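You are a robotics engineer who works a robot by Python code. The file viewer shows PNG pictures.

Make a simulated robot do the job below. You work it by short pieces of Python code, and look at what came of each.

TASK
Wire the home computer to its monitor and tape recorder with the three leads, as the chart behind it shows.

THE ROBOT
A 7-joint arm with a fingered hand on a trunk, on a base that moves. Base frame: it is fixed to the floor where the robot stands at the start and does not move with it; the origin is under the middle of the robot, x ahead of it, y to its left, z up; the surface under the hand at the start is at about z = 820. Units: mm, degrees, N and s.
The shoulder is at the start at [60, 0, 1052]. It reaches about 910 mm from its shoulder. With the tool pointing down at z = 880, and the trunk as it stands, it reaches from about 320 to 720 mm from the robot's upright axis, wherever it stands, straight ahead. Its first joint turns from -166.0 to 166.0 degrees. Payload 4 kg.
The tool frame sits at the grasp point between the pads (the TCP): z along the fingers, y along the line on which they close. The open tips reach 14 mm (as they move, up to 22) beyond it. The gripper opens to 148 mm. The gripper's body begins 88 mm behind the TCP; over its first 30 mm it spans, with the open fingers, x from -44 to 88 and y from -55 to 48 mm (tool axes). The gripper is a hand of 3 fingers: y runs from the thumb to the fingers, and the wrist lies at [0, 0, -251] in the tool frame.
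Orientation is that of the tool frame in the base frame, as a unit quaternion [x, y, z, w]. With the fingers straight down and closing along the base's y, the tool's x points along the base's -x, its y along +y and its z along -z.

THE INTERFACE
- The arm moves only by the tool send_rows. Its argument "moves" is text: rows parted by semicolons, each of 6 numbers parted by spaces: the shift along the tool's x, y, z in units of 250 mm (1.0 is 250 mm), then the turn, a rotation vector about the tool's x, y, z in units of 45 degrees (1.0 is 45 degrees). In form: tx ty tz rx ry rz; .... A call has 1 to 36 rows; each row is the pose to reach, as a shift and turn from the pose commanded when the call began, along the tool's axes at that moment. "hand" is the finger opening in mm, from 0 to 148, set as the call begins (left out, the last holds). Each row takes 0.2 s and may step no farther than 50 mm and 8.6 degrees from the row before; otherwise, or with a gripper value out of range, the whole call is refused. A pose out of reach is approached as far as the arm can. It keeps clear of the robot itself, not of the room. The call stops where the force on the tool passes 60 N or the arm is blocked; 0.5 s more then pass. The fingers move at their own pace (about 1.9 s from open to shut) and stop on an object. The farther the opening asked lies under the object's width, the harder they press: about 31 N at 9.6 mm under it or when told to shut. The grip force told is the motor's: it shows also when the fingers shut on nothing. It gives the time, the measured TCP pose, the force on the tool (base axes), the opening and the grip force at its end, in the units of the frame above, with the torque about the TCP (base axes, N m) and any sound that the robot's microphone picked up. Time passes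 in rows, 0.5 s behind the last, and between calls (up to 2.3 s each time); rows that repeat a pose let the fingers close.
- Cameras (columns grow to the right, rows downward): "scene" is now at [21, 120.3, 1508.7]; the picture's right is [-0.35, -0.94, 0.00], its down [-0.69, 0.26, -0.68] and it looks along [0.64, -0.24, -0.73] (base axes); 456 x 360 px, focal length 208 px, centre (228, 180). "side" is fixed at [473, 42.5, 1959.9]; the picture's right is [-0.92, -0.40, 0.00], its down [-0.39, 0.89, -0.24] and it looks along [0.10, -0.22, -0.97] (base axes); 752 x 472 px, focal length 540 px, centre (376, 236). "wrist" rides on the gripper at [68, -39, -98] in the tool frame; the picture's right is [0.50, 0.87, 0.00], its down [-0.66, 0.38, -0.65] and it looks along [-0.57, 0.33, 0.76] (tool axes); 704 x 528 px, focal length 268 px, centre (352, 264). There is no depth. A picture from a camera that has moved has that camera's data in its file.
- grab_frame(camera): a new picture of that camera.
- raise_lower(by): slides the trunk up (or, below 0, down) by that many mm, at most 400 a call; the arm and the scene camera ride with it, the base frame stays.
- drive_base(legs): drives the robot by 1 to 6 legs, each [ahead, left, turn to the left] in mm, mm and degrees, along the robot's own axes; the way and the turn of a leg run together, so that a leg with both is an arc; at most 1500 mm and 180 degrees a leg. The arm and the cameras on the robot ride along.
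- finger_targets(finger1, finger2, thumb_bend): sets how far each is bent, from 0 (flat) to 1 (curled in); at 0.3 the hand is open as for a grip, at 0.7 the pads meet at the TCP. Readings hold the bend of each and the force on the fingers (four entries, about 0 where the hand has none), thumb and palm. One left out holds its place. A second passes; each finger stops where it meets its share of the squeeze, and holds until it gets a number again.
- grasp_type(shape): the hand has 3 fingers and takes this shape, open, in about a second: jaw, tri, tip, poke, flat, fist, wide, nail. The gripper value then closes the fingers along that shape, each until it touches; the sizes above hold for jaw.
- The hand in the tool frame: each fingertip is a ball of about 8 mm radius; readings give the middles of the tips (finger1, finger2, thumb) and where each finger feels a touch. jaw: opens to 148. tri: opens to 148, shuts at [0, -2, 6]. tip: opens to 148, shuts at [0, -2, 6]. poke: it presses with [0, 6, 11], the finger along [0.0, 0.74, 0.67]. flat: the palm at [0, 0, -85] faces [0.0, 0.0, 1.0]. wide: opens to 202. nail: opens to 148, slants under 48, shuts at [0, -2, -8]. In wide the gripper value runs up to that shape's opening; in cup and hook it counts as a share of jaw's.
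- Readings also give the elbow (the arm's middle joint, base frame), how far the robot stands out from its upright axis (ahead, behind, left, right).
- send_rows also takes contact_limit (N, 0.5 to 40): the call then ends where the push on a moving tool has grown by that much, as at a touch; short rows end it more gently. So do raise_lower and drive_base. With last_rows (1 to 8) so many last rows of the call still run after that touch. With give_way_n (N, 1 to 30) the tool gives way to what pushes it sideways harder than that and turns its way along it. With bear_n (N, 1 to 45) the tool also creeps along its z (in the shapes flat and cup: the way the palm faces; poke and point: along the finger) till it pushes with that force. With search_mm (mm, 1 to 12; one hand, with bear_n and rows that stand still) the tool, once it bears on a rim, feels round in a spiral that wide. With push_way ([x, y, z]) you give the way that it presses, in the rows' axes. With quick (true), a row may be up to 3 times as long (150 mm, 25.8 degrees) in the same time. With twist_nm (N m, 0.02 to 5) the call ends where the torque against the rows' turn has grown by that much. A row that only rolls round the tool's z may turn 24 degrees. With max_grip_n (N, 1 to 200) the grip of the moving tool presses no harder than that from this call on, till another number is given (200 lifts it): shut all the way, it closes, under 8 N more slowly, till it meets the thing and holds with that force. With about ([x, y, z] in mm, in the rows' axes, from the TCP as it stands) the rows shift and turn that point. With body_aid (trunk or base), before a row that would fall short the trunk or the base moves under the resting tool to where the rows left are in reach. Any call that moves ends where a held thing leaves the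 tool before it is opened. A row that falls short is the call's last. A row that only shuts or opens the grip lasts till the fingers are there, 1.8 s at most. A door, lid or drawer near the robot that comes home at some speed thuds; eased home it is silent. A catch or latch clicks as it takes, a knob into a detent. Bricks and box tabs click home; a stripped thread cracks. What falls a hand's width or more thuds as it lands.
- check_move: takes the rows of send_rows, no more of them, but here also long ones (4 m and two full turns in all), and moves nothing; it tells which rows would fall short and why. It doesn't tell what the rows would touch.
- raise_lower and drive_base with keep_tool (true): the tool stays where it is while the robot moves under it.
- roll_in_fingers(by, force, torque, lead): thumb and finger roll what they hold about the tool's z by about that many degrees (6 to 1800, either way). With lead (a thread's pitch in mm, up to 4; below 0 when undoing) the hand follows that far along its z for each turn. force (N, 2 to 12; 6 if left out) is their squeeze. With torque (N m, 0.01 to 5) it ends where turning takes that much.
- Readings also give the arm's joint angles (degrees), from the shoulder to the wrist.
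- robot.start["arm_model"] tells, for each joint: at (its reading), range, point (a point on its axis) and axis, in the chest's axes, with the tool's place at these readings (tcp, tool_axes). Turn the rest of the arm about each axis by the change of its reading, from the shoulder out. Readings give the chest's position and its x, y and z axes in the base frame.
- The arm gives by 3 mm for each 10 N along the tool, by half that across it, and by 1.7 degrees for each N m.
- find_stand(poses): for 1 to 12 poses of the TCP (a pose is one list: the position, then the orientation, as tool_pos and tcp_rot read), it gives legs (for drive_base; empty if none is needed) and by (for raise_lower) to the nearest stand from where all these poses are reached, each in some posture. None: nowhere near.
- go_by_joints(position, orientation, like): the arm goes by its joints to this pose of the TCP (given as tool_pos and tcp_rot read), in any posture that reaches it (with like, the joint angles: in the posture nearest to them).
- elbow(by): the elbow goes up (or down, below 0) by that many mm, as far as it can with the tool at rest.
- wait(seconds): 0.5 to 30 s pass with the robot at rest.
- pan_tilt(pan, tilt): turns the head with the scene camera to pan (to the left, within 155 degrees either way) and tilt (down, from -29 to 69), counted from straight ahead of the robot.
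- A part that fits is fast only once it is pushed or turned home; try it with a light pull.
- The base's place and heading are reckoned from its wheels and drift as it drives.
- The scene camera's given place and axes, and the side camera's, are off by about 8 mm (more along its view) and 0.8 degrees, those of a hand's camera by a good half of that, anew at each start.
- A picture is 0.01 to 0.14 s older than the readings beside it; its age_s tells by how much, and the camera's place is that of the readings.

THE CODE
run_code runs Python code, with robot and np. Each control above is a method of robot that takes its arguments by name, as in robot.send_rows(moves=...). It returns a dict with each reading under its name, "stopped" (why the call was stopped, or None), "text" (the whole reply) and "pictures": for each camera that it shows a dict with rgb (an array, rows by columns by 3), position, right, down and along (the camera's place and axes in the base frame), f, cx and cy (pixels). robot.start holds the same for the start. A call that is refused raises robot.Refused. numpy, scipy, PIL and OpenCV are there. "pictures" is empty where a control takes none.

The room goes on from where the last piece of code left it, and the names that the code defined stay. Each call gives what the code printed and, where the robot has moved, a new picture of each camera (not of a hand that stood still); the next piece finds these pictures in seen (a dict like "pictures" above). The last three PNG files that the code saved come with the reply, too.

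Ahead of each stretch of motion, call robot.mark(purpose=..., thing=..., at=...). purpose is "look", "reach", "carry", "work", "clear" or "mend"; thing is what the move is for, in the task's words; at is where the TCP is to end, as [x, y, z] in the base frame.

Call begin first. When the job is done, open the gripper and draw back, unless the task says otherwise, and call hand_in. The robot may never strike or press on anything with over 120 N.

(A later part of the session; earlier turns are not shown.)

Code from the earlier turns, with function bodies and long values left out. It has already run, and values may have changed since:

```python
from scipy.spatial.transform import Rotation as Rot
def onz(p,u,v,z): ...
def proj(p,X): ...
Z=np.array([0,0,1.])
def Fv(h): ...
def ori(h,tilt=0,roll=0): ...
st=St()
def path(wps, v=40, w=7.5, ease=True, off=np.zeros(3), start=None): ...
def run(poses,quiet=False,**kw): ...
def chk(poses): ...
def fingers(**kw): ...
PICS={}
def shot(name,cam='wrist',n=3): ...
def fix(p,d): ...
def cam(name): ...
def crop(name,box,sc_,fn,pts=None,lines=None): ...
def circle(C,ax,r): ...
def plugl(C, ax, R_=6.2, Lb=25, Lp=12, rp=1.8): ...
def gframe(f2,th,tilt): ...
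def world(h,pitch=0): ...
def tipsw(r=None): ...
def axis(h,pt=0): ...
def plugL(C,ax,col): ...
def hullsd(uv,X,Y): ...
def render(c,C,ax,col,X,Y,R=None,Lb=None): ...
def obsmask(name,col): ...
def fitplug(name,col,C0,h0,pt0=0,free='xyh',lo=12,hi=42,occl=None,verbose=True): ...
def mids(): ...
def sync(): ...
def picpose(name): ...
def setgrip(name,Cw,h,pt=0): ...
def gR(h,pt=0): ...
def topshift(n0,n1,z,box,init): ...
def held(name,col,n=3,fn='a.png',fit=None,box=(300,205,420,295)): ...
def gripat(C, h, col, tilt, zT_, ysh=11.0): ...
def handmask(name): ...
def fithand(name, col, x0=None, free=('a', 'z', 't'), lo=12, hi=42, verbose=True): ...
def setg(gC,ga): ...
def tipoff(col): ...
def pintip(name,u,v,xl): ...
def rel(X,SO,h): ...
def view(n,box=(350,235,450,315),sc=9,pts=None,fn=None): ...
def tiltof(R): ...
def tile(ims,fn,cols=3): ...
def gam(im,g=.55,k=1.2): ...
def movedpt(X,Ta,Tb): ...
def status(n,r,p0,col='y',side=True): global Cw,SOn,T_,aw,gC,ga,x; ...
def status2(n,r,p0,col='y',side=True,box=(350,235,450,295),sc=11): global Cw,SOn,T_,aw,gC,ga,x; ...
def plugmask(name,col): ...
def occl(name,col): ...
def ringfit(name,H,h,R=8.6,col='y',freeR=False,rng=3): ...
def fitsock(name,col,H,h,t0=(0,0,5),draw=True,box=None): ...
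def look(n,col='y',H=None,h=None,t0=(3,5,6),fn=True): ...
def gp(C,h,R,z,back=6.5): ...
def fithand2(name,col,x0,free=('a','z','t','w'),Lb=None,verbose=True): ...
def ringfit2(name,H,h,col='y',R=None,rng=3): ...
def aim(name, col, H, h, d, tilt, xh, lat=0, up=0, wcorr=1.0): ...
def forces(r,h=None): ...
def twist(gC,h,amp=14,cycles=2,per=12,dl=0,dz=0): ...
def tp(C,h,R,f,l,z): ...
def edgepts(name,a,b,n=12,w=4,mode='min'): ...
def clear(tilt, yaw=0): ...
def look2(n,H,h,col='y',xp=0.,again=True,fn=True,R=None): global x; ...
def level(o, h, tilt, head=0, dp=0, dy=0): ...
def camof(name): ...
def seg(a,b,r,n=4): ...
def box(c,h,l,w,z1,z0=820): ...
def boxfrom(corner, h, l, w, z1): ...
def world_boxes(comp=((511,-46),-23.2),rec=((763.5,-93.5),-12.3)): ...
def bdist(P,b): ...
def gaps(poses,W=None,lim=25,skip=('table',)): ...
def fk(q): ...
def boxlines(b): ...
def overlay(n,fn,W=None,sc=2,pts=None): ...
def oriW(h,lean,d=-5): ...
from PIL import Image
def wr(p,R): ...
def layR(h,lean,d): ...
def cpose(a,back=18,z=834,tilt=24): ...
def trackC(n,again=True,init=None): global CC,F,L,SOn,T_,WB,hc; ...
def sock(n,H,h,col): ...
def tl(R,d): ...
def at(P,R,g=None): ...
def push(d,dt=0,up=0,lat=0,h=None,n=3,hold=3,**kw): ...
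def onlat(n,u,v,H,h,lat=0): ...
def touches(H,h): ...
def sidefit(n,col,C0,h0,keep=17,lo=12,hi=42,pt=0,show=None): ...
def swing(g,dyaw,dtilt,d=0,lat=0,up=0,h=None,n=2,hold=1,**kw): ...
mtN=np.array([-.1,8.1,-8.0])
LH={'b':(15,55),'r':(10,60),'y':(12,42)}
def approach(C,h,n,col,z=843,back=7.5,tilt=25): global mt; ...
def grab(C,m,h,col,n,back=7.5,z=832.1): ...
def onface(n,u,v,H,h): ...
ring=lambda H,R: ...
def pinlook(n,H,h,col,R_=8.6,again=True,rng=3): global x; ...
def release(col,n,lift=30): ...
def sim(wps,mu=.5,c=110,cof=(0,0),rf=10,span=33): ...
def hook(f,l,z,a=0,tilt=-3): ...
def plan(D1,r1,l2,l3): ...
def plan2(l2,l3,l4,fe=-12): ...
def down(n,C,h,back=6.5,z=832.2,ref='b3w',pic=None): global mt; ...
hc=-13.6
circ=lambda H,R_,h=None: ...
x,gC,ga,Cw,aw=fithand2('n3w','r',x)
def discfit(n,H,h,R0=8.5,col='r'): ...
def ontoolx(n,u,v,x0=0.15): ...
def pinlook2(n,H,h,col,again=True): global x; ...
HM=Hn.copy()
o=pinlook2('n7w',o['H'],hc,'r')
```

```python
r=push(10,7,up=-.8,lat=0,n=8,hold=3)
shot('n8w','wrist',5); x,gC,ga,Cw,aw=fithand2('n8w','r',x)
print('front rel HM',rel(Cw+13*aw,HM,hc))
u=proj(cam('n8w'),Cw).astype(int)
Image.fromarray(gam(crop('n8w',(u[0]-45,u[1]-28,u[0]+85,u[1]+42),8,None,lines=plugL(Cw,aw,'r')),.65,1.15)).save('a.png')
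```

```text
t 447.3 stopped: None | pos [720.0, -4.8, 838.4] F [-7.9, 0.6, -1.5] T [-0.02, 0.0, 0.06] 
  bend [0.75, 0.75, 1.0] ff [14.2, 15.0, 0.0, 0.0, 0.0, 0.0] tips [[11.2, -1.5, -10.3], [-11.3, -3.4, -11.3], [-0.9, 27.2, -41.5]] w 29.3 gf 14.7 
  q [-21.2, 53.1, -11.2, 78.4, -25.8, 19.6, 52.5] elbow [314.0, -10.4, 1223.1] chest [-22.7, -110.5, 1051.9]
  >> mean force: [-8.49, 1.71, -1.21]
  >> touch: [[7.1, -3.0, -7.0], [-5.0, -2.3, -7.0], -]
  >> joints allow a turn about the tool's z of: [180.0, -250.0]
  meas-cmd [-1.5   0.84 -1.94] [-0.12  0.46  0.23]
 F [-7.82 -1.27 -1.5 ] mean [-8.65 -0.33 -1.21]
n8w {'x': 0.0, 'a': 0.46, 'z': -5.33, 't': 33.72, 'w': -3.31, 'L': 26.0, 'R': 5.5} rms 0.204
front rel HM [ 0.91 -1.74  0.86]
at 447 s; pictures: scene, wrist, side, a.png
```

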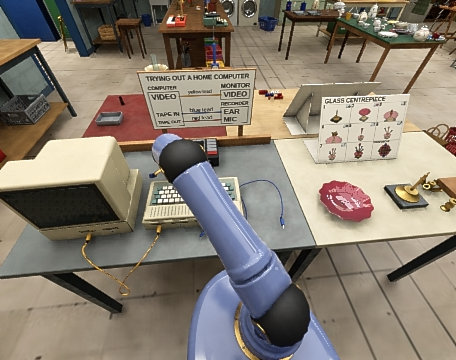

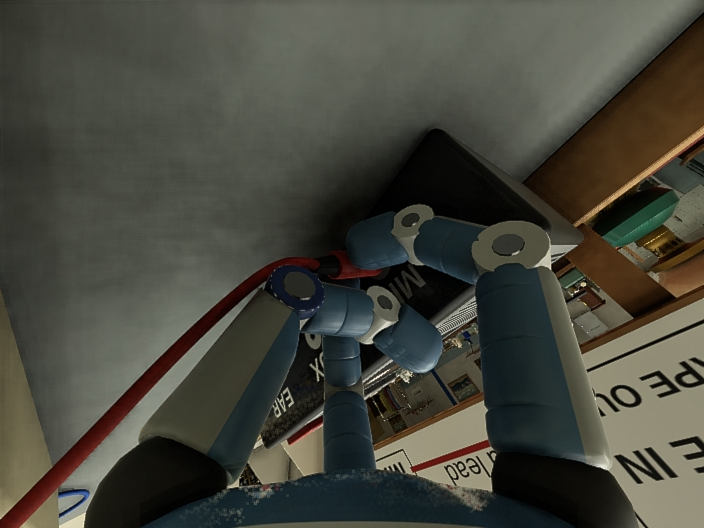

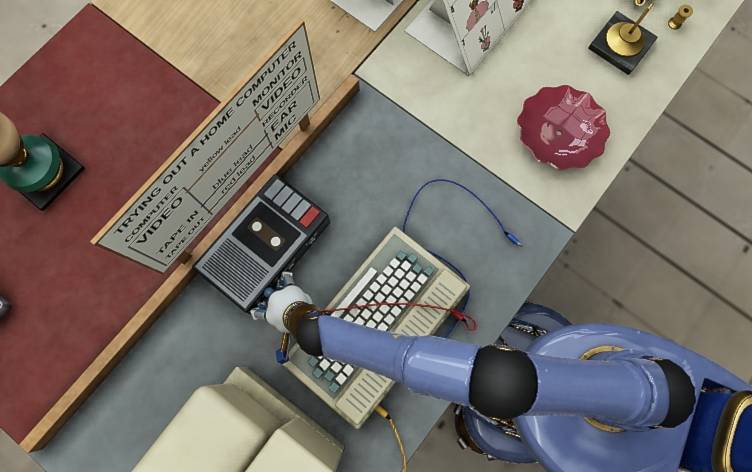

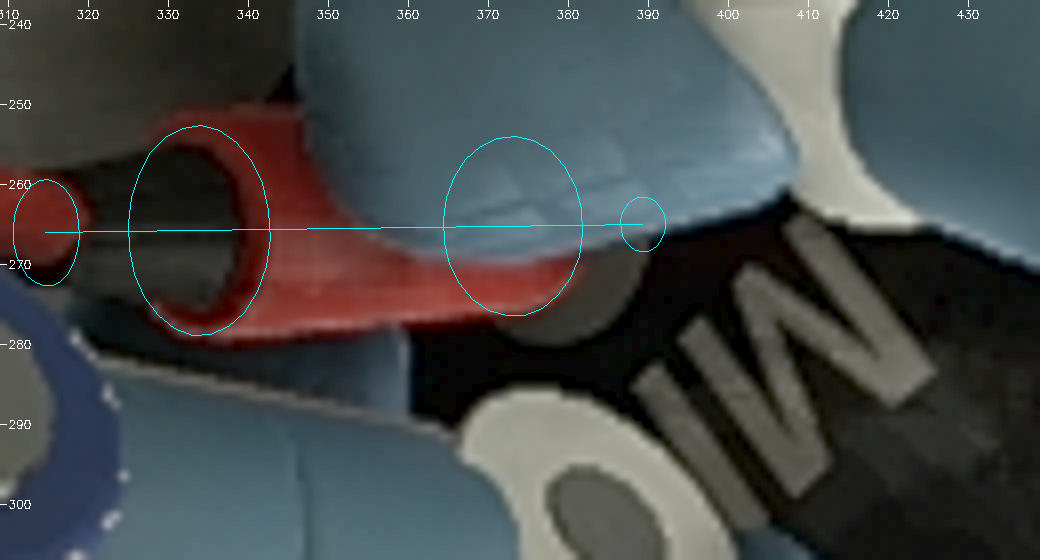

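```python
shot('n8s','side',4)
print(topshift('n0s','n8s',881,(740,830,-170,20),(0,0,0)))
a=crop('n0s',(185,165,345,325),5,None); b=crop('n8s',(185,165,345,325),5,None); Image.fromarray(np.hstack([a,b])).save('a.png')
```

```text
shift [ 1.7  -0.33 -0.73] err 0.006
(<function topshift.<locals>.<lambda> at 0x7ffb1a3cde40>, np.float64(-0.7290826812236788))
at 447 s; pictures: a.png
```

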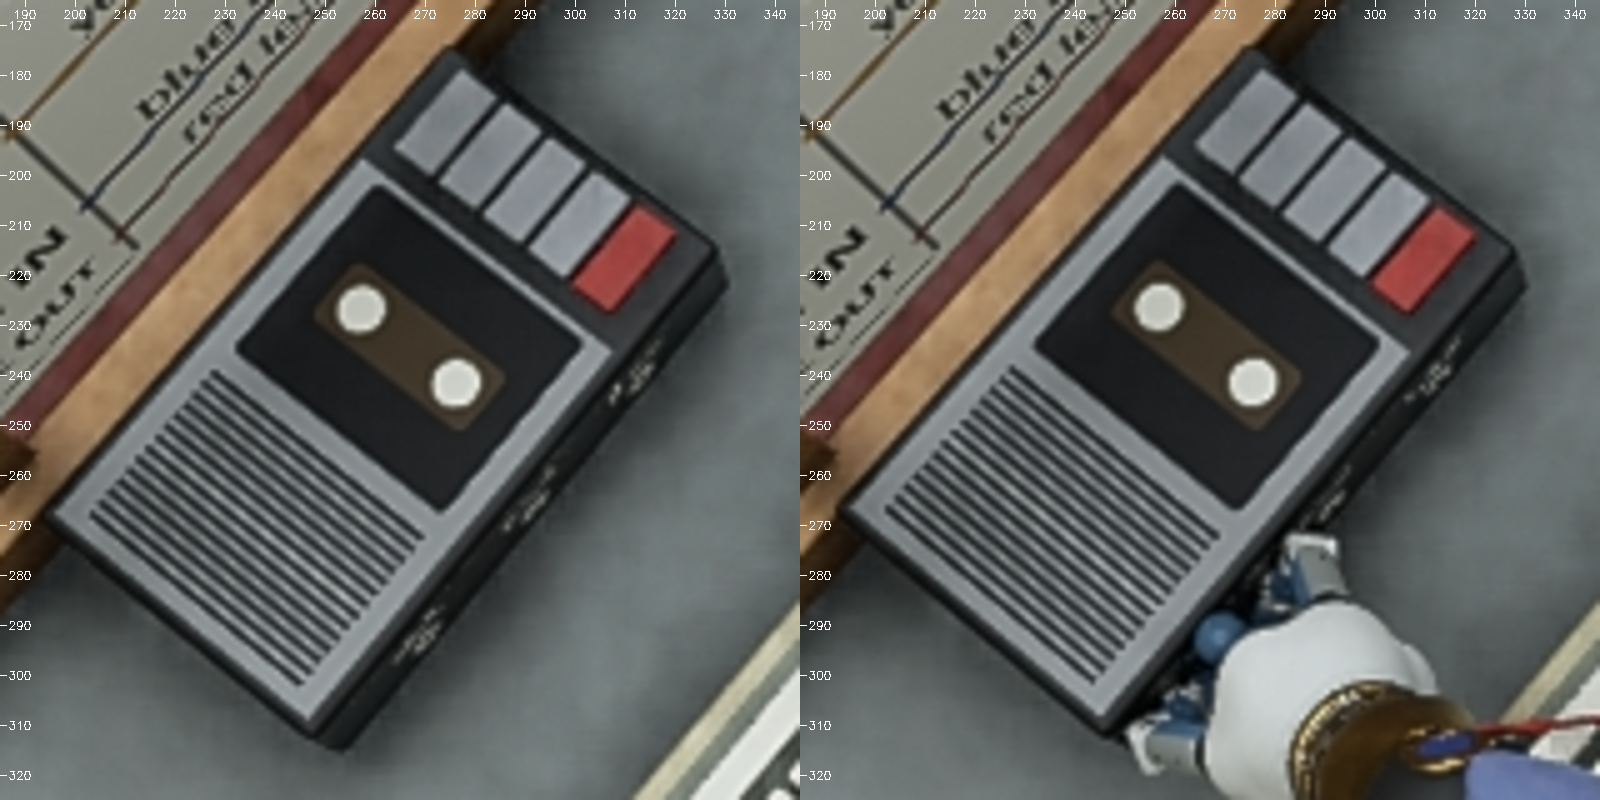

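```python
r=push(5,1,up=-.4,lat=0,n=5,hold=3)
shot('n9w','wrist',5); x,gC,ga,Cw,aw=fithand2('n9w','r',x)
print('front rel HM',rel(Cw+13*aw,HM,hc))
u=proj(cam('n9w'),Cw).astype(int)
Image.fromarray(gam(crop('n9w',(u[0]-45,u[1]-28,u[0]+85,u[1]+42),8,None,lines=plugL(Cw,aw,'r')),.65,1.15)).save('a.png')
```

```text
t 449.0 stopped: None | pos [723.1, -6.3, 838.0] F [-11.0, 1.0, -1.4] T [-0.02, -0.02, 0.02] 
  bend [0.75, 0.76, 1.0] ff [14.5, 15.7, 0.1, 0.0, 0.1, 0.0] tips [[12.0, -2.4, -11.1], [-10.2, -4.0, -11.1], [-0.9, 27.2, -41.5]] w 29.0 gf 15.0 
  q [-22.1, 53.5, -12.8, 78.8, -26.1, 17.7, 53.7] elbow [311.3, -6.7, 1221.9] chest [-23.1, -110.1, 1051.3]
  >> mean force: [-11.06, 2.16, -0.94]
  >> touch: [[6.5, -3.2, -8.2], [-5.0, -3.9, -7.7], -]
  >> joints allow a turn about the tool's z of: [180.0, -250.0]
  >> heard: snap
  meas-cmd [-3.32  0.54 -2.05] [ 0.03 -0.11  0.43]
 F [-10.93  -1.61  -1.4 ] mean [-11.26  -0.5   -0.94]
n9w {'x': 0.0, 'a': -0.17, 'z': -6.02, 't': 35.2, 'w': -2.85, 'L': 26.0, 'R': 5.5} rms 0.209
front rel HM [ 3.53 -0.73  0.86]
at 449 s; pictures: scene, wrist, side, a.png
```

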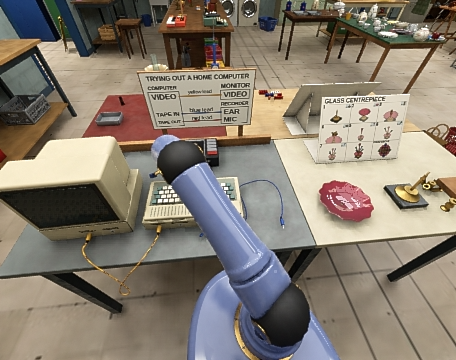

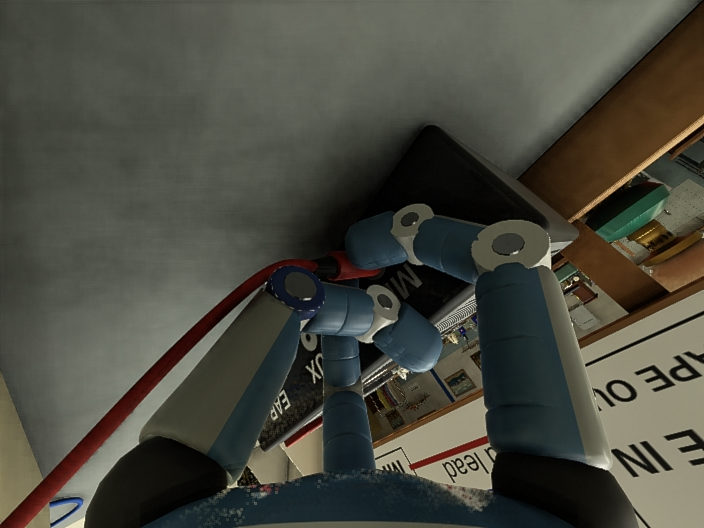

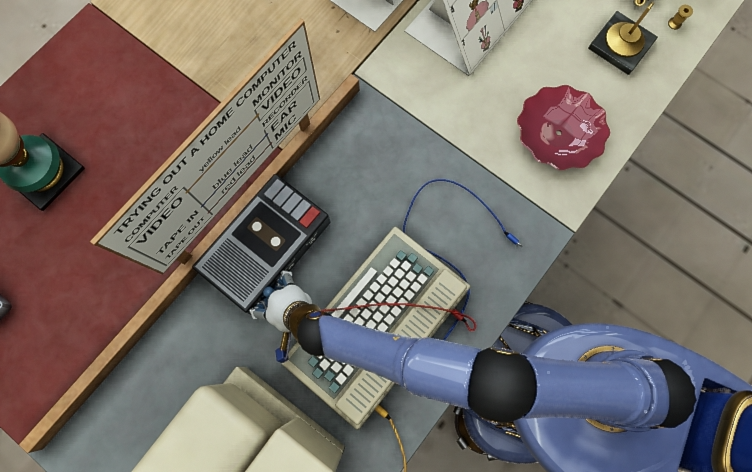

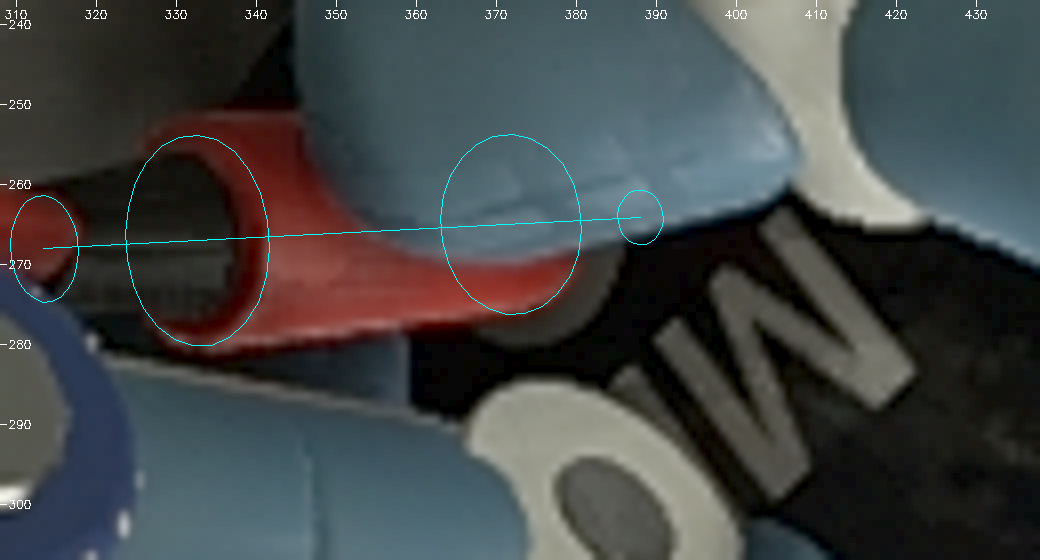

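```python
r=push(-12.5,-2,up=-.4,n=4,hold=3)
shot('n10w','wrist',5); x,gC,ga,Cw,aw=fithand2('n10w','r',x)
print('front rel HM',rel(Cw+13*aw,HM,hc))
u=proj(cam('n10w'),Cw).astype(int)
Image.fromarray(gam(crop('n10w',(u[0]-45,u[1]-28,u[0]+85,u[1]+42),8,None,lines=plugL(Cw,aw,'r')),.65,1.15)).save('a.png')
```

```text
t 450.5 stopped: None | pos [716.6, -5.2, 836.8] F [3.9, -0.5, -0.4] T [0.05, 0.08, 0.0] 
  bend [0.73, 0.74, 1.0] ff [13.6, 14.1, 0.1, 0.0, 0.0, 0.0] tips [[11.6, 2.5, -7.3], [-10.6, 1.9, -9.3], [-0.1, 28.2, -41.1]] w 28.3 gf 13.4 
  q [-20.9, 52.5, -10.7, 79.2, -25.3, 19.6, 52.3] elbow [313.2, -13.3, 1226.2] chest [-21.3, -110.2, 1051.4]
  >> mean force: [3.94, -0.57, -0.45]
  >> touch: [[5.6, 1.9, -4.8], [-5.5, 1.1, -5.0], -]
  >> joints allow a turn about the tool's z of: [180.0, -250.0]
  meas-cmd [ 2.47 -1.34 -2.59] [ 0.08 -0.07  0.09]
 F [ 3.91  0.43 -0.4 ] mean [ 3.96  0.37 -0.45]
n10w {'x': 0.0, 'a': 5.81, 'z': -2.71, 't': 33.31, 'w': -2.9, 'L': 26.0, 'R': 5.5} rms 0.22
front rel HM [ 3.91 -1.79  1.33]
at 451 s; pictures: scene, wrist, side, a.png
```

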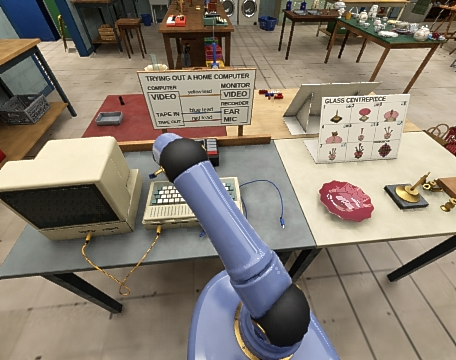

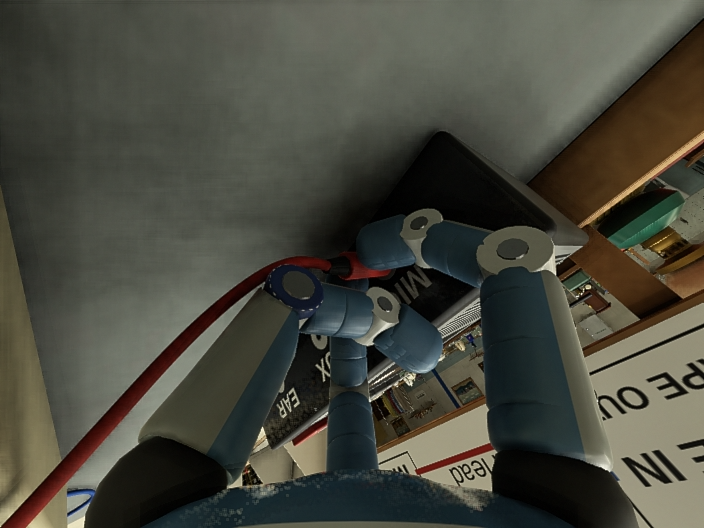

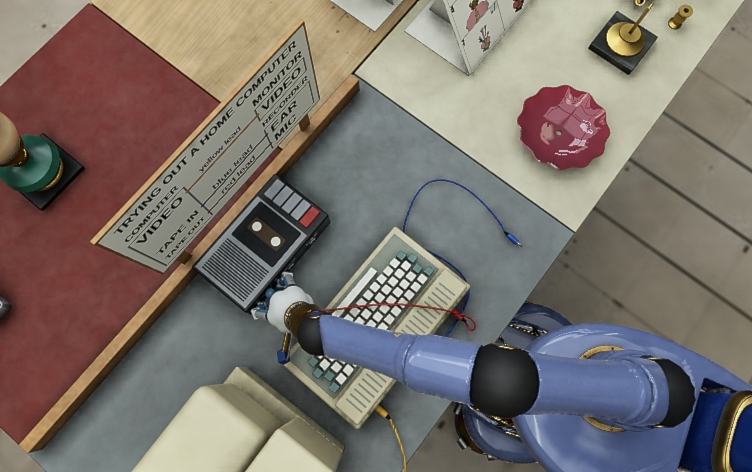

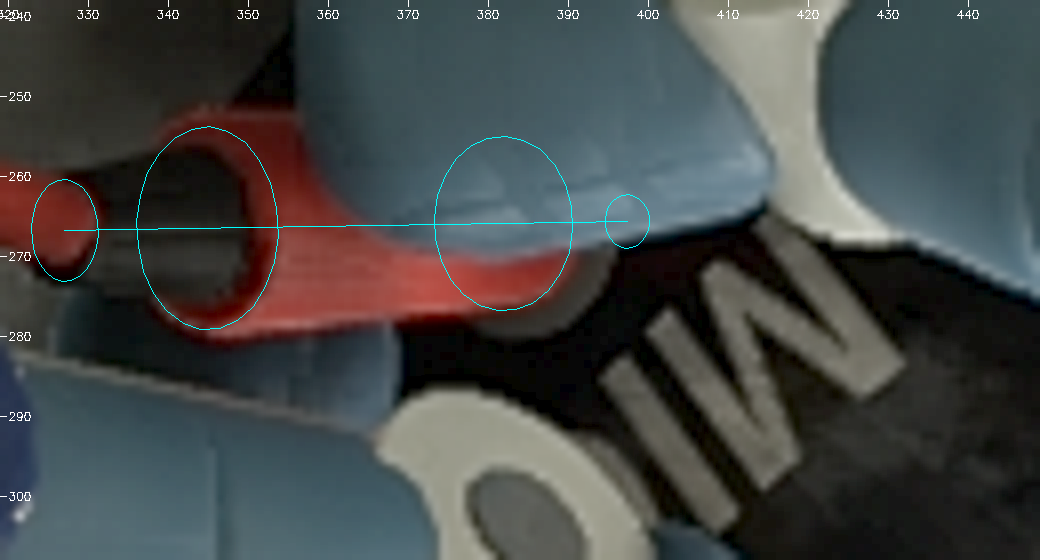

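```python
robot.mark(purpose='clear',thing='red lead plug in MIC',at=[705,-2,865])
st_p=st.p.copy()
def release2(n,fw=4,lift=30):
    R=st.R.copy(); p=st.p.copy(); hh=tiltof(R)[1]; p=p+fw*Fv(hh)
    run([(p,R)]*3,max_grip_n=1)
    zt=R[:,2]; u=-zt*.8+.3*Z; u/=np.linalg.norm(u)
    r=run([(p+u*d,R) for d in (2,5,9,14,21,lift)]); forces(st.r,hh)
    shot(n,'wrist',4)
release2('n11w'); sync()
Image.fromarray(gam(crop('n11w',(280,190,460,310),6,None),.65,1.15)).save('a.png')
```

```text
t 451.3 stopped: None | pos [718.0, -4.7, 838.5] F [-2.8, 0.4, 1.5] T [-0.01, 0.04, 0.01] 
  bend [0.73, 0.74, 1.0] ff [7.4, 7.6, 0.0, 0.0, 0.1, 0.0] tips [[12.1, 0.7, -8.7], [-10.3, 0.1, -8.4], [-0.1, 27.4, -40.4]] w 27.1 gf 7.3 
  q [-20.6, 52.9, -10.4, 78.5, -25.2, 20.0, 51.9] elbow [312.0, -11.1, 1227.6] chest [-23.0, -110.7, 1050.5]
  >> mean force: [-1.78, 0.33, 0.98]
  >> touch: [[6.3, 0.5, -6.8], [-5.1, 0.2, -6.9], -]
  >> joints allow a turn about the tool's z of: [180.0, -250.0]
  meas-cmd [-0.01  0.1  -0.89] [0.01 0.01 0.06]
t 452.9 stopped: stopped in row 6: the held thing left the tool; the commanded pose is now the measured one | pos [710.7, -4.5, 851.5] F [0.3, -0.2, 0.3] T [-0.02, -0.01, 0.01] 
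  bend [0.75, 0.75, 1.0] ff [0.1, 0.0, 0.1, 0.0, 0.0, 0.0] tips [[9.2, 1.1, -8.8], [-8.2, 0.7, -10.5], [0.0, 27.4, -41.4]] w 27.3 gf 0.1 
  q [-21.2, 50.5, -10.7, 80.5, -25.1, 20.5, 51.8] elbow [302.7, -16.2, 1238.9] chest [-22.8, -110.8, 1050.5]
  >> joints allow a turn about the tool's z of: [180.0, -250.0]
  >> stopped in row 6: the held thing left the tool; the commanded pose is now the measured one
  meas-cmd [0. 0. 0.] [0. 0. 0.]
 F [ 0.34 -0.12  0.3 ] mean [0. 0. 0.]
at 453 s; pictures: scene, wrist, side, a.png
```

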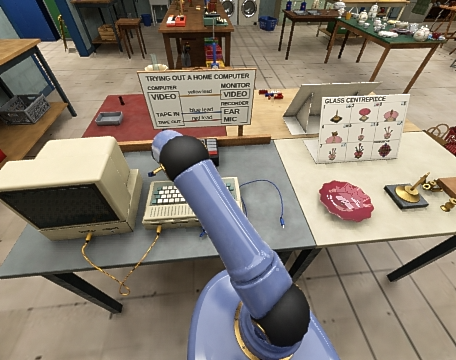

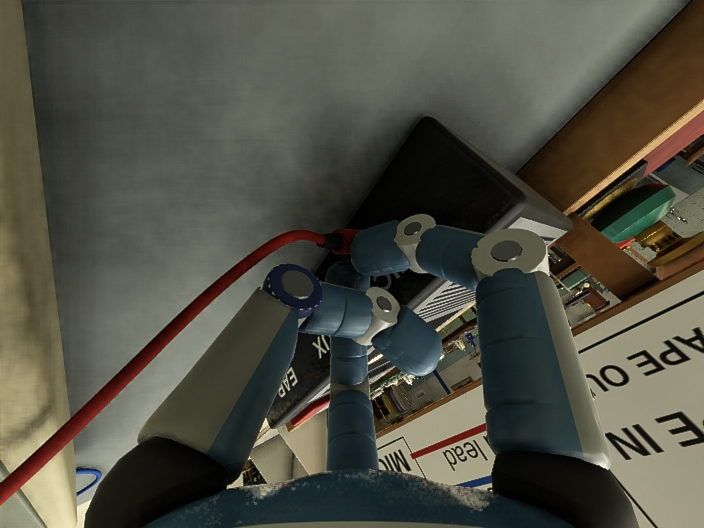

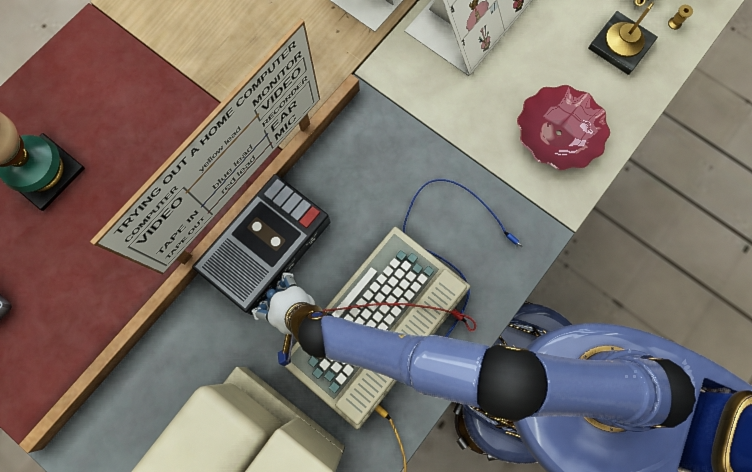

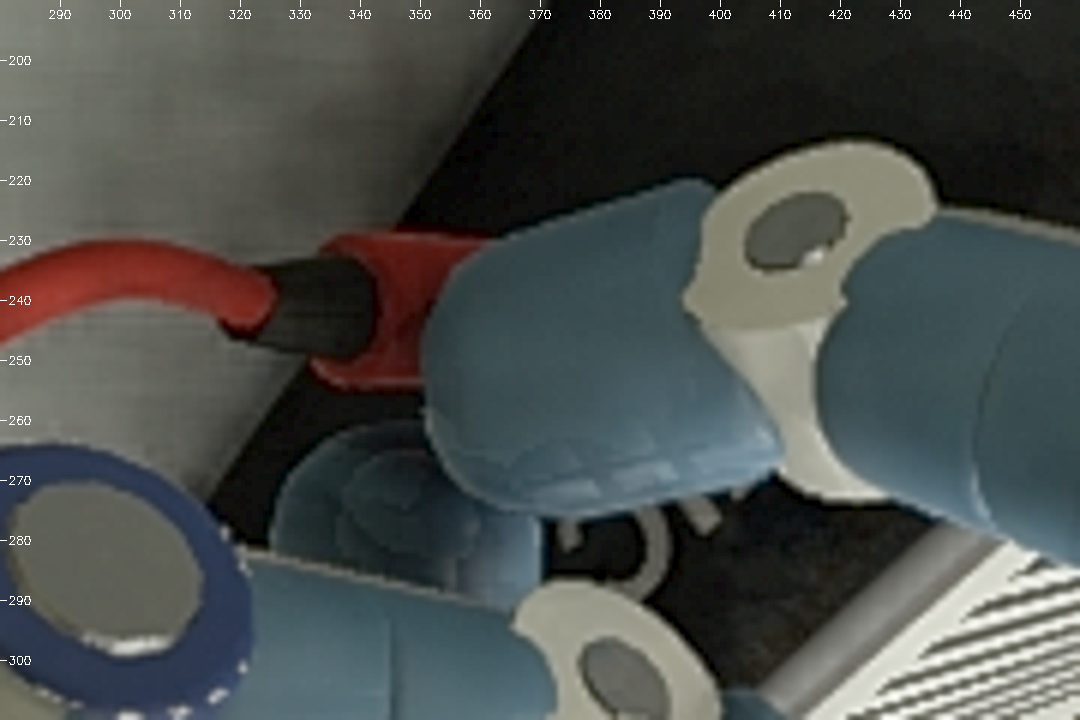

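```python
print(LH, mtN)
shot('p0s','side',6)
Image.fromarray(crop('p0s',(490,218,540,260),20,None)).save('a.png')
```

```text
{'b': (15, 55), 'r': (10, 60), 'y': (12, 42)} [-0.1  8.1 -8. ]
at 453 s; pictures: a.png
```

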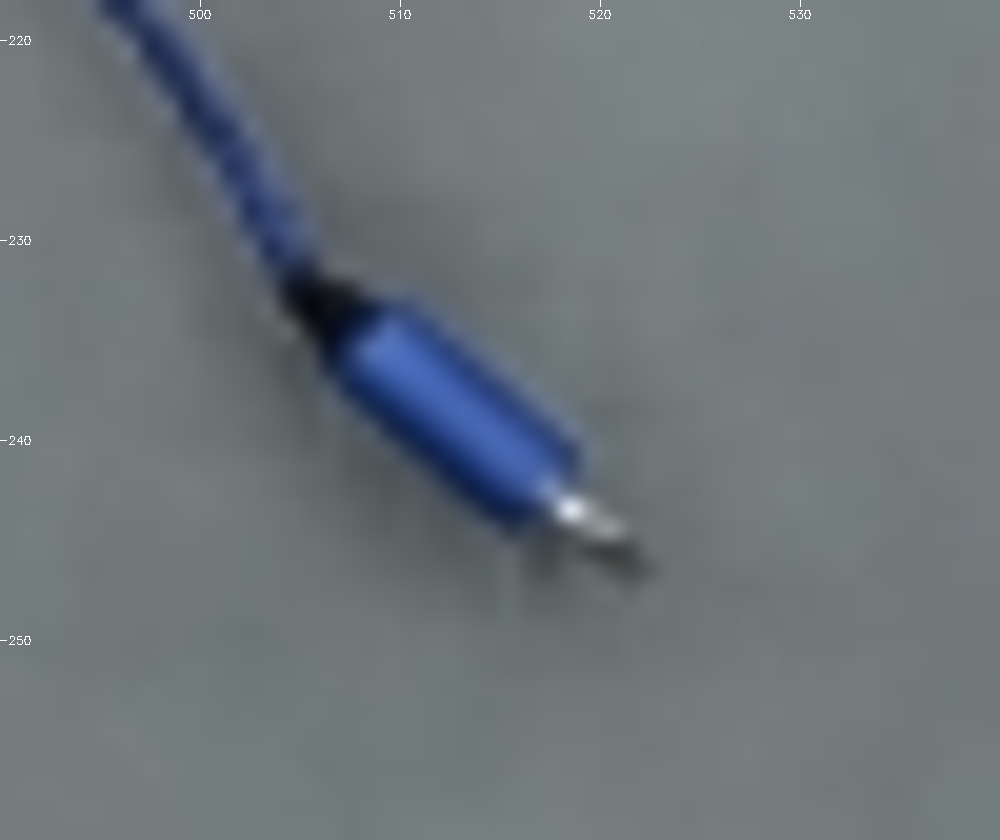

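```python
C0=onz(cam('p0s'),512.6,238.8,825.5); Cb,hb,_=fitplug('p0s','b',C0,165,0,'xyh',15,55); hb-=360
Cb=Cb+[3,2,0]; mt=mtN.copy()
Rg=ori(hb,25); tg=gp(Cb,hb,Rg,868,6.5); print(Cb,hb,tg,wr(tg,Rg))
R0=st.R.copy(); p0=st.p.copy()
W1=[(p0+[-14,3,40],R0),(np.array([655,-30,965.]),ori(-30,24)),(np.array([540,-180,985.]),ori(-85,12))]
W2=[(np.array([400,-295,960.]),ori(-150,16)),(tg+[6,2,35],ori(hb+3,24)),(tg,Rg)]
P=path(W1+W2,v=42); print(len(P)); print([wr(p,R)[1] for p,R in P]); print(gaps(P,lim=40)); chk(P)
```

```text
p0s {'x': 303.94, 'y': -328.07, 'z': 825.5, 'h': 160.17, 'p': 0.0, 'R': 5.5, 'L': 26.0} rms 0.087
[ 306.94 -326.07  825.5 ] -199.8292159300237 [ 316.75 -329.71  857.33] (array([ 417., -366., 1085.]), 458)
30
[548, 541, 550, 559, 563, 558, 553, 548, 543, 539, 535, 532, 527, 520, 513, 506, 499, 493, 487, 481, 476, 473, 471, 470, 468, 465, 463, 461, 459, 458]
{('f1', 'rec'): (8.2, 0), ('f2', 'rec'): (8.1, 0), ('th', 'comp'): (26.8, 0), ('th', 'keys'): (27.6, 0), ('th', 'rec'): (19.6, 0), ('cam', 'comp'): (38.5, 0), ('cam', 'keys'): (27.5, 0)}
would fall short: row 28 (row 28: joint 4 at its end (1 is at the shoulder); short by 14.0 mm and 233.0 degrees; another posture of the arm reaches the last pose; with body_aid the robot looks for a place from which the rows are in reach)
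fingertips at the last pose, as now bent (base frame): [[317.0, -338.0, 866.0], [324.0, -323.0, 866.0], [311.0, -327.0, 907.0]]
at 453 s; pictures: scene, wrist, side
```

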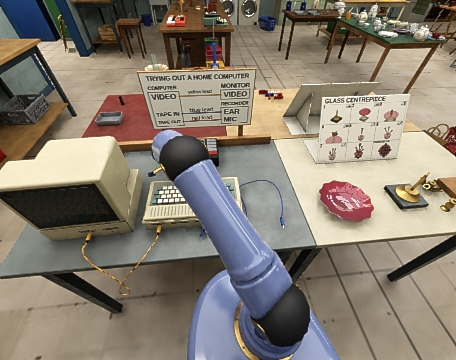

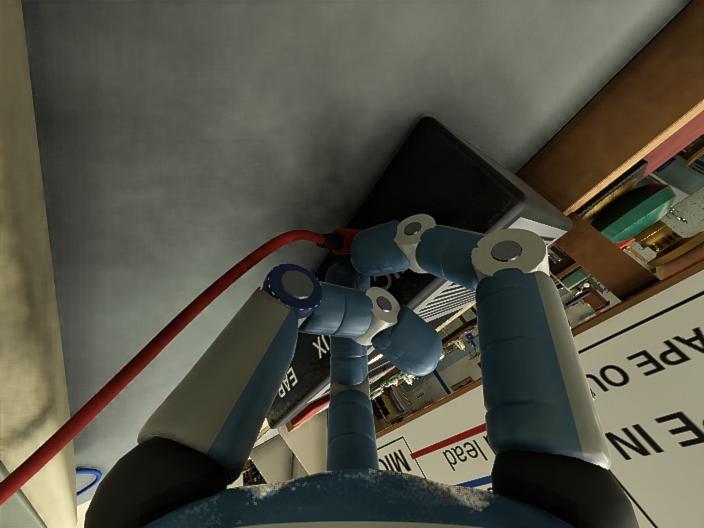

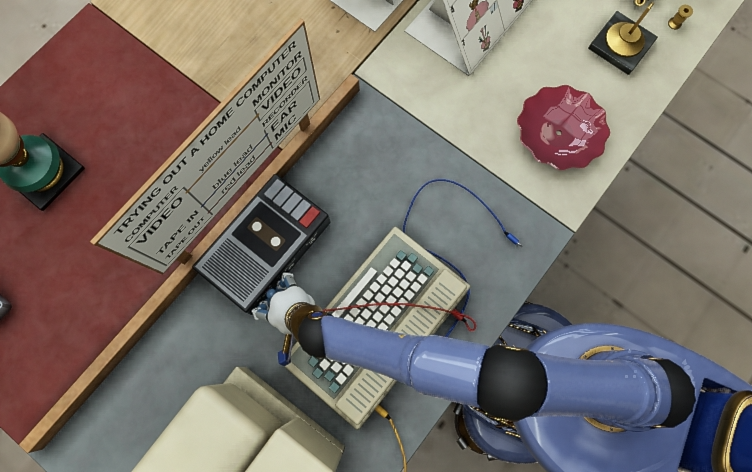

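```python
print([j['range'] for j in robot.start['arm_model']['joints']] if 'joints' in robot.start['arm_model'] else robot.start['arm_model'])
def fmt(poses):
    rows=[]; prev=np.zeros(3)
    for p,R in poses:
        t=st.R.T@(np.array(p)-st.p)/250; v=Rot.from_matrix(st.R.T@R).as_rotvec(); a=np.linalg.norm(v)
        if a>2.:
            v2=v*(1-2*np.pi/a)
            if np.linalg.norm(v2-prev)<np.linalg.norm(v-prev): v=v2
        prev=v; rows.append(' '.join('%.5f'%q for q in np.r_[t,np.degrees(v)/45]))
    return '; '.join(rows)
chk(P)
```

```text
{'at': [4.18, -16.14, -43.99, 113.77, -11.37, 78.22, -134.66], 'range': [[-164.0, 164.0], [-84.0, 118.0], [-147.0, 147.0], [2.0, 147.0], [-164.0, 164.0], [-115.0, 115.0], [-172.0, 172.0]], 'point': [[60.0, 0.0, -161.7], [60.0, 0.0, 0.2], [32.1, 2.0, 97.2], [-9.9, -20.3, 330.8], [62.3, -101.8, 344.7], [215.4, -253.2, 299.8], [215.4, -253.2, 229.8]], 'axis': [[0.0, 0.0, -1.0], [0.0728, 0.9973, 0.0], [-0.2771, 0.0202, 0.9606], [0.7178, 0.6689, 0.193], [0.6962, -0.6882, -0.2042], [0.703, 0.7112, 0.0], [-0.0001, 0.0, -1.0]], 'slides': [False, False, False, False, False, False, False], 'tcp': [215.4, -253.1, 49.1], 'tool_axes': [[-1.0, 0.0001, 0.0001], [0.0001, 1.0, 0.0], [-0.0001, 0.0, -1.0]]}
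every row is in reach
fingertips at the last pose, as now bent (base frame): [[317.0, -338.0, 866.0], [324.0, -323.0, 866.0], [311.0, -327.0, 907.0]]
at 453 s; pictures: scene, wrist, side
```

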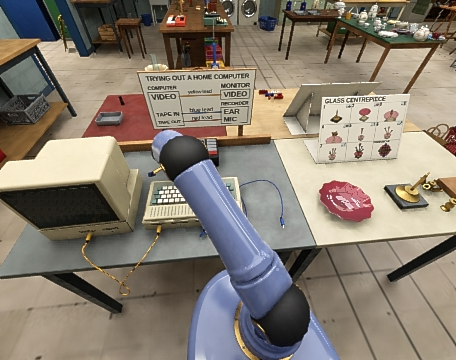

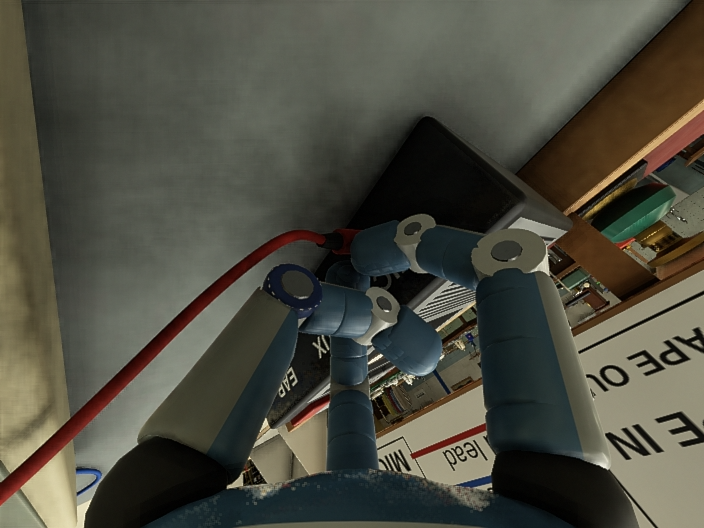

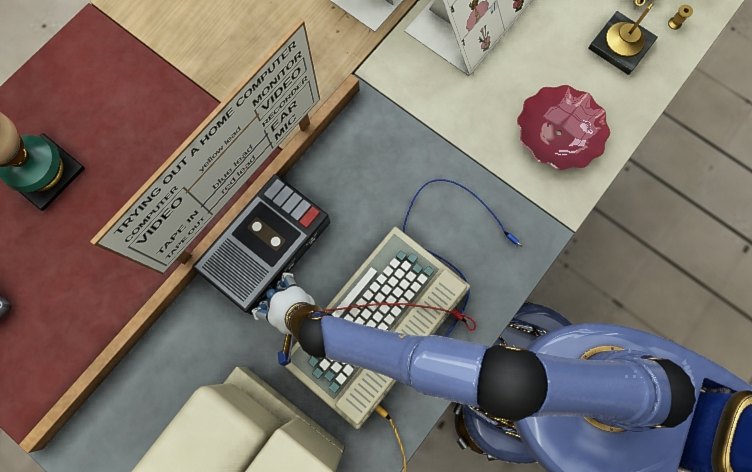

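```python
P=path([(p0+[-14,3,35],R0),(np.array([675,-12,925.]),ori(-18,29))],v=30); r=run(P,quiet=True)
shot('p1w','wrist',4); u=proj(cam('p1w'),HM).astype(int)
Image.fromarray(gam(crop('p1w',(u[0]-70,u[1]-40,u[0]+50,u[1]+50),9,None),.6,1.15)).save('b.png')
robot.mark(purpose='reach',thing='free plug of the blue lead',at=[float(v) for v in np.round(gp(Cb,hb,Rg,832.3,6.5))])
P=path([(np.array([635,-60,970.]),ori(-42,20)),(np.array([540,-180,985.]),ori(-90,12)),(np.array([405,-295,960.]),ori(-155,16)),(tg+[6,0,35],ori(hb+4,24)),(tg,Rg)],v=42)
print(len(P),gaps(P,lim=40)); r=run(P,hand=17,max_grip_n=30)
```

```text
27 {}
t 460.1 stopped: None | pos [316.8, -329.4, 856.4] F [0.4, -0.3, 0.6] T [0.02, -0.01, 0.01] 
  bend [0.71, 0.71, 0.59] ff [0.0, 0.0, 0.0, 0.0, 0.0, 0.0] tips [[15.3, 8.5, -7.4], [-14.2, 8.1, -7.7], [-0.3, -16.7, -8.4]] w 17.2 gf 0.1 
  q [3.3, 42.0, -41.0, 105.4, 18.6, 66.8, 147.0] elbow [282.0, -147.9, 1284.3] chest [-22.7, -110.9, 1051.0]
  >> joints allow a turn about the tool's z of: [70.0, -360.0]
  meas-cmd [ 0.05  0.31 -0.93] [ 0.04  0.11 -0.02]
at 460 s; pictures: scene, wrist, side, b.png
```

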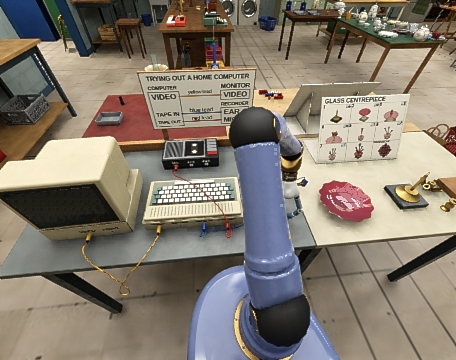

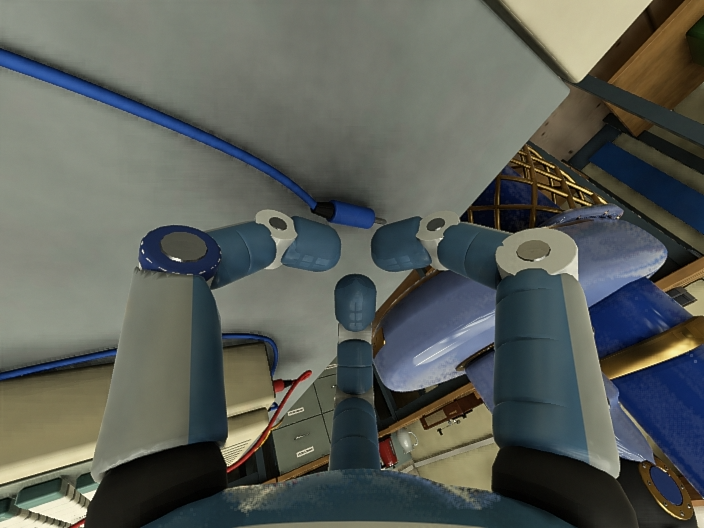

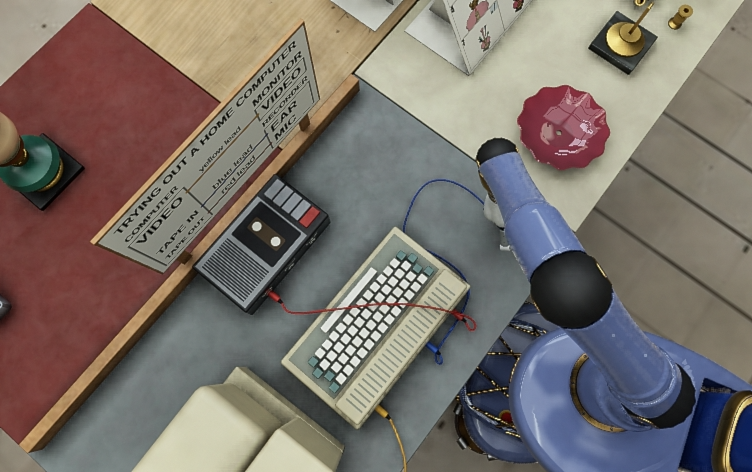

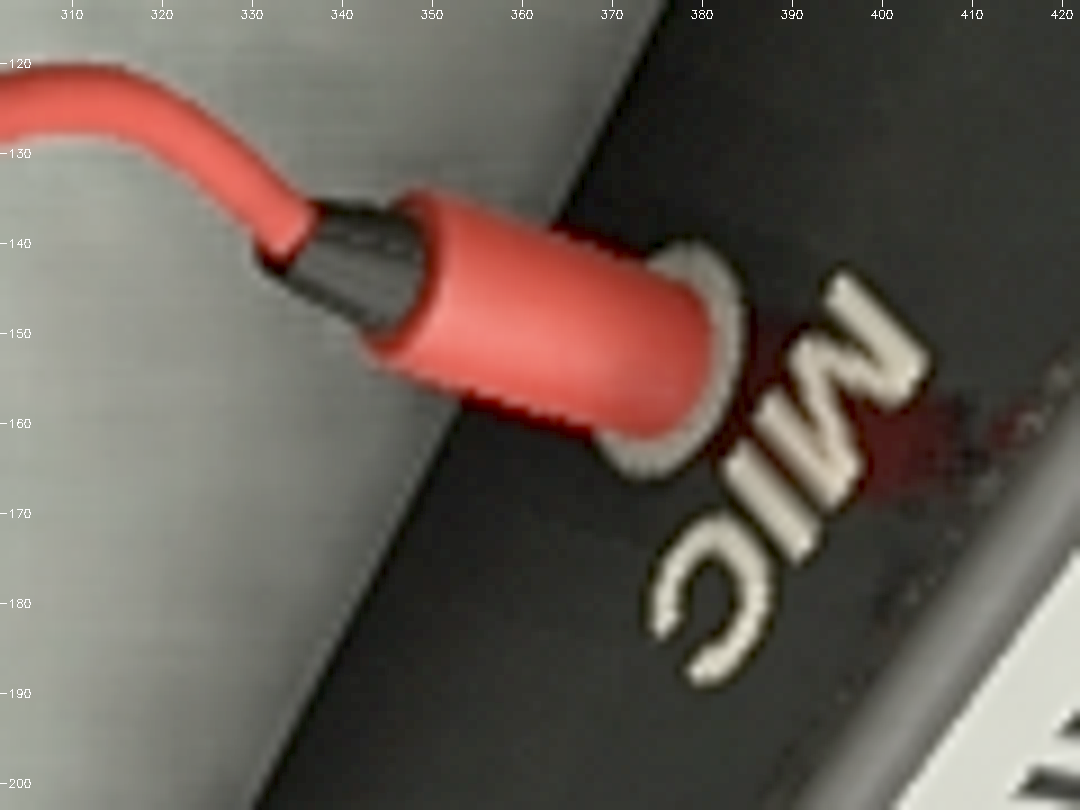

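```python
r=fingers(thumb_bend=1.0)
if r['bend'][2]<.97: r=fingers(thumb_bend=1.0)
shot('p2w','wrist',5); C2,h2,_=fitplug('p2w','b',Cb,hb,0,'xyh',*LH['b'])
u=proj(cam('p2w'),C2).astype(int)
Image.fromarray(gam(crop('p2w',(u[0]-55,u[1]-35,u[0]+55,u[1]+35),9,None,lines=plugL(C2,axis(h2,0),'b')),.7,1.1)).save('a.png')
print(C2-Cb,h2-hb)
```

```text
t 461.2 stopped: None | pos [316.9, -329.4, 856.9] F [1.0, 0.2, 0.1] T [0.06, -0.05, 0.01] 
  bend [0.71, 0.71, 1.0] ff [0.0, 0.0, 0.1, 0.0, 0.0, 0.1] tips [[15.3, 8.5, -7.4], [-14.2, 8.1, -7.7], [0.5, 27.2, -38.4]] w 23.3 gf 0.1 
  q [3.2, 41.8, -41.0, 105.5, 18.5, 66.7, 147.0] elbow [280.9, -148.5, 1285.4] chest [-22.7, -110.9, 1051.0]
  >> mean force: [0.01, -0.15, -0.01]
p2w {'x': 306.78, 'y': -328.27, 'z': 825.5, 'h': -198.52, 'p': 0.0, 'R': 5.5, 'L': 26.0} rms 0.097
[-0.16 -2.2   0.  ] 1.3127747002540957
at 461 s; pictures: scene, wrist, side, a.png
```

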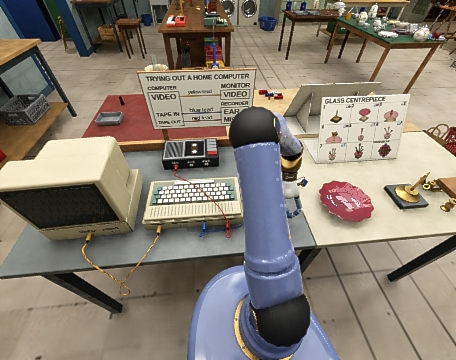

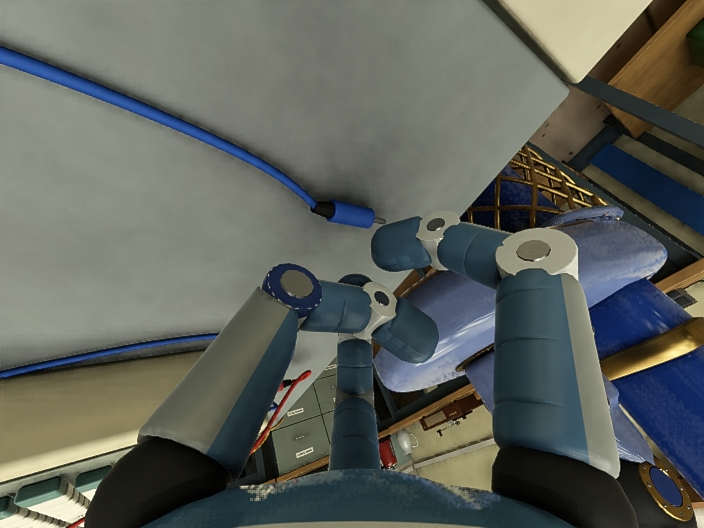

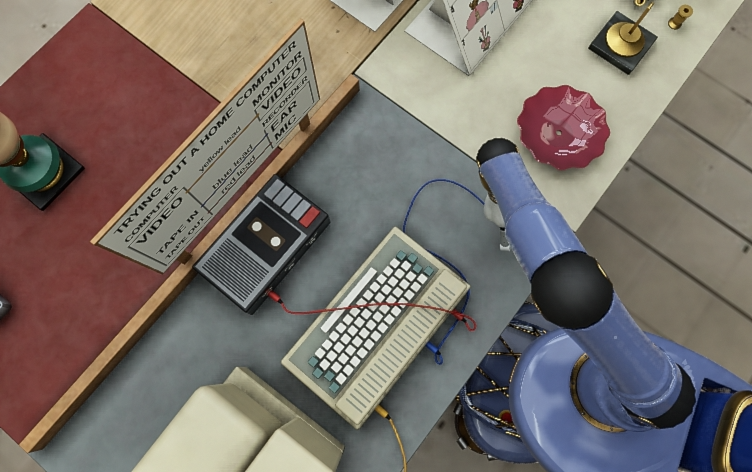

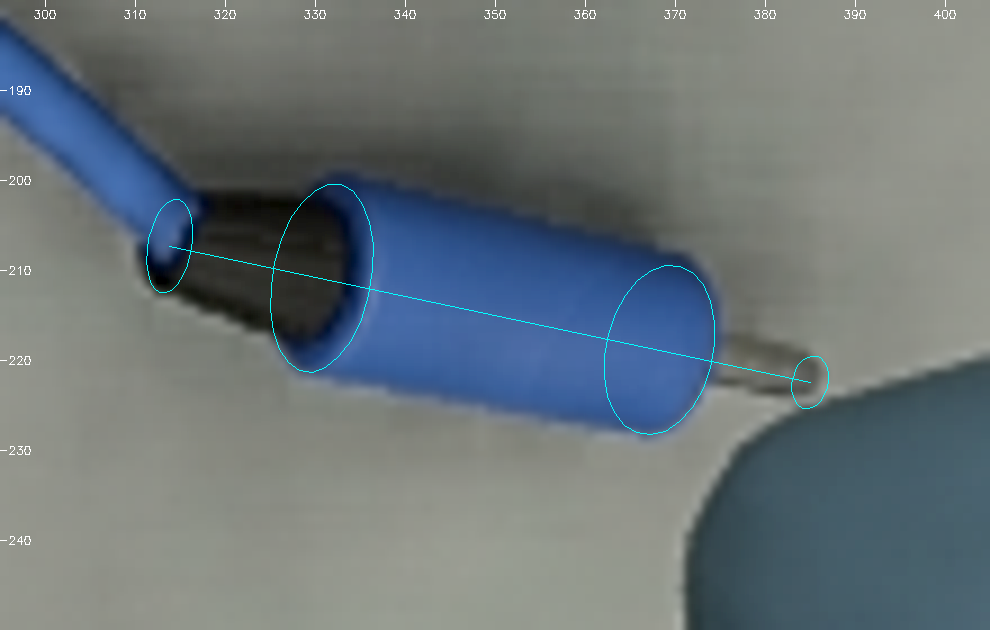

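```python
down('p3w',C2,h2,back=6.5,z=832.3,ref='b3w',pic='p2w')
ims=[gam(crop(n,(315,230,415,300),5,None),.7,1.1) for n in ['p3w','b3w','r8w','m8w']]
Image.fromarray(np.vstack([np.hstack(ims[:2]),np.hstack(ims[2:])])).save('b.png')
for n in ['p3w','b3w','r8w','m8w']: print(n,picpose(n)[0],PICS[n]['r']['fingertips'])
```

```text
t 462.7 stopped: None | pos [316.6, -329.0, 821.0] F [0.9, -0.1, 0.2] T [-0.02, 0.01, 0.02] 
  bend [0.71, 0.71, 1.0] ff [0.1, 0.0, 0.0, 0.0, 0.0, 0.1] tips [[15.3, 8.5, -7.4], [-14.2, 8.1, -7.7], [0.0, 27.9, -38.4]] w 25.1 gf 0.1 
  q [4.6, 46.1, -38.9, 105.7, 20.6, 62.6, 145.3] elbow [296.4, -152.4, 1265.9] chest [-22.7, -110.9, 1051.0]
  >> joints allow a turn about the tool's z of: [60.0, -360.0]
  meas-cmd [ 0.42  1.82 -1.21] [0.28 0.08 0.01]
[-5.24 -1.86  5.86]
p3w [ 316.02 -330.23  821.11] [[15.3, 8.5, -7.4], [-14.2, 8.1, -7.7], [0.0, 27.9, -38.4]]
b3w [ 333.62 -291.6   820.48] [[14.0, 7.5, -8.5], [-13.9, 8.3, -8.1], [0.0, 27.7, -39.6]]
r8w [ 399.03 -272.08  822.1 ] [[14.3, 9.2, -7.7], [-13.8, 9.0, -8.4], [-0.4, 27.9, -38.2]]
m8w [ 594.25 -336.3   821.89] [[14.1, 8.7, -8.6], [-13.6, 8.8, -7.2], [0.1, 28.7, -39.4]]
at 463 s; pictures: scene, wrist, side, a.png, b.png
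```

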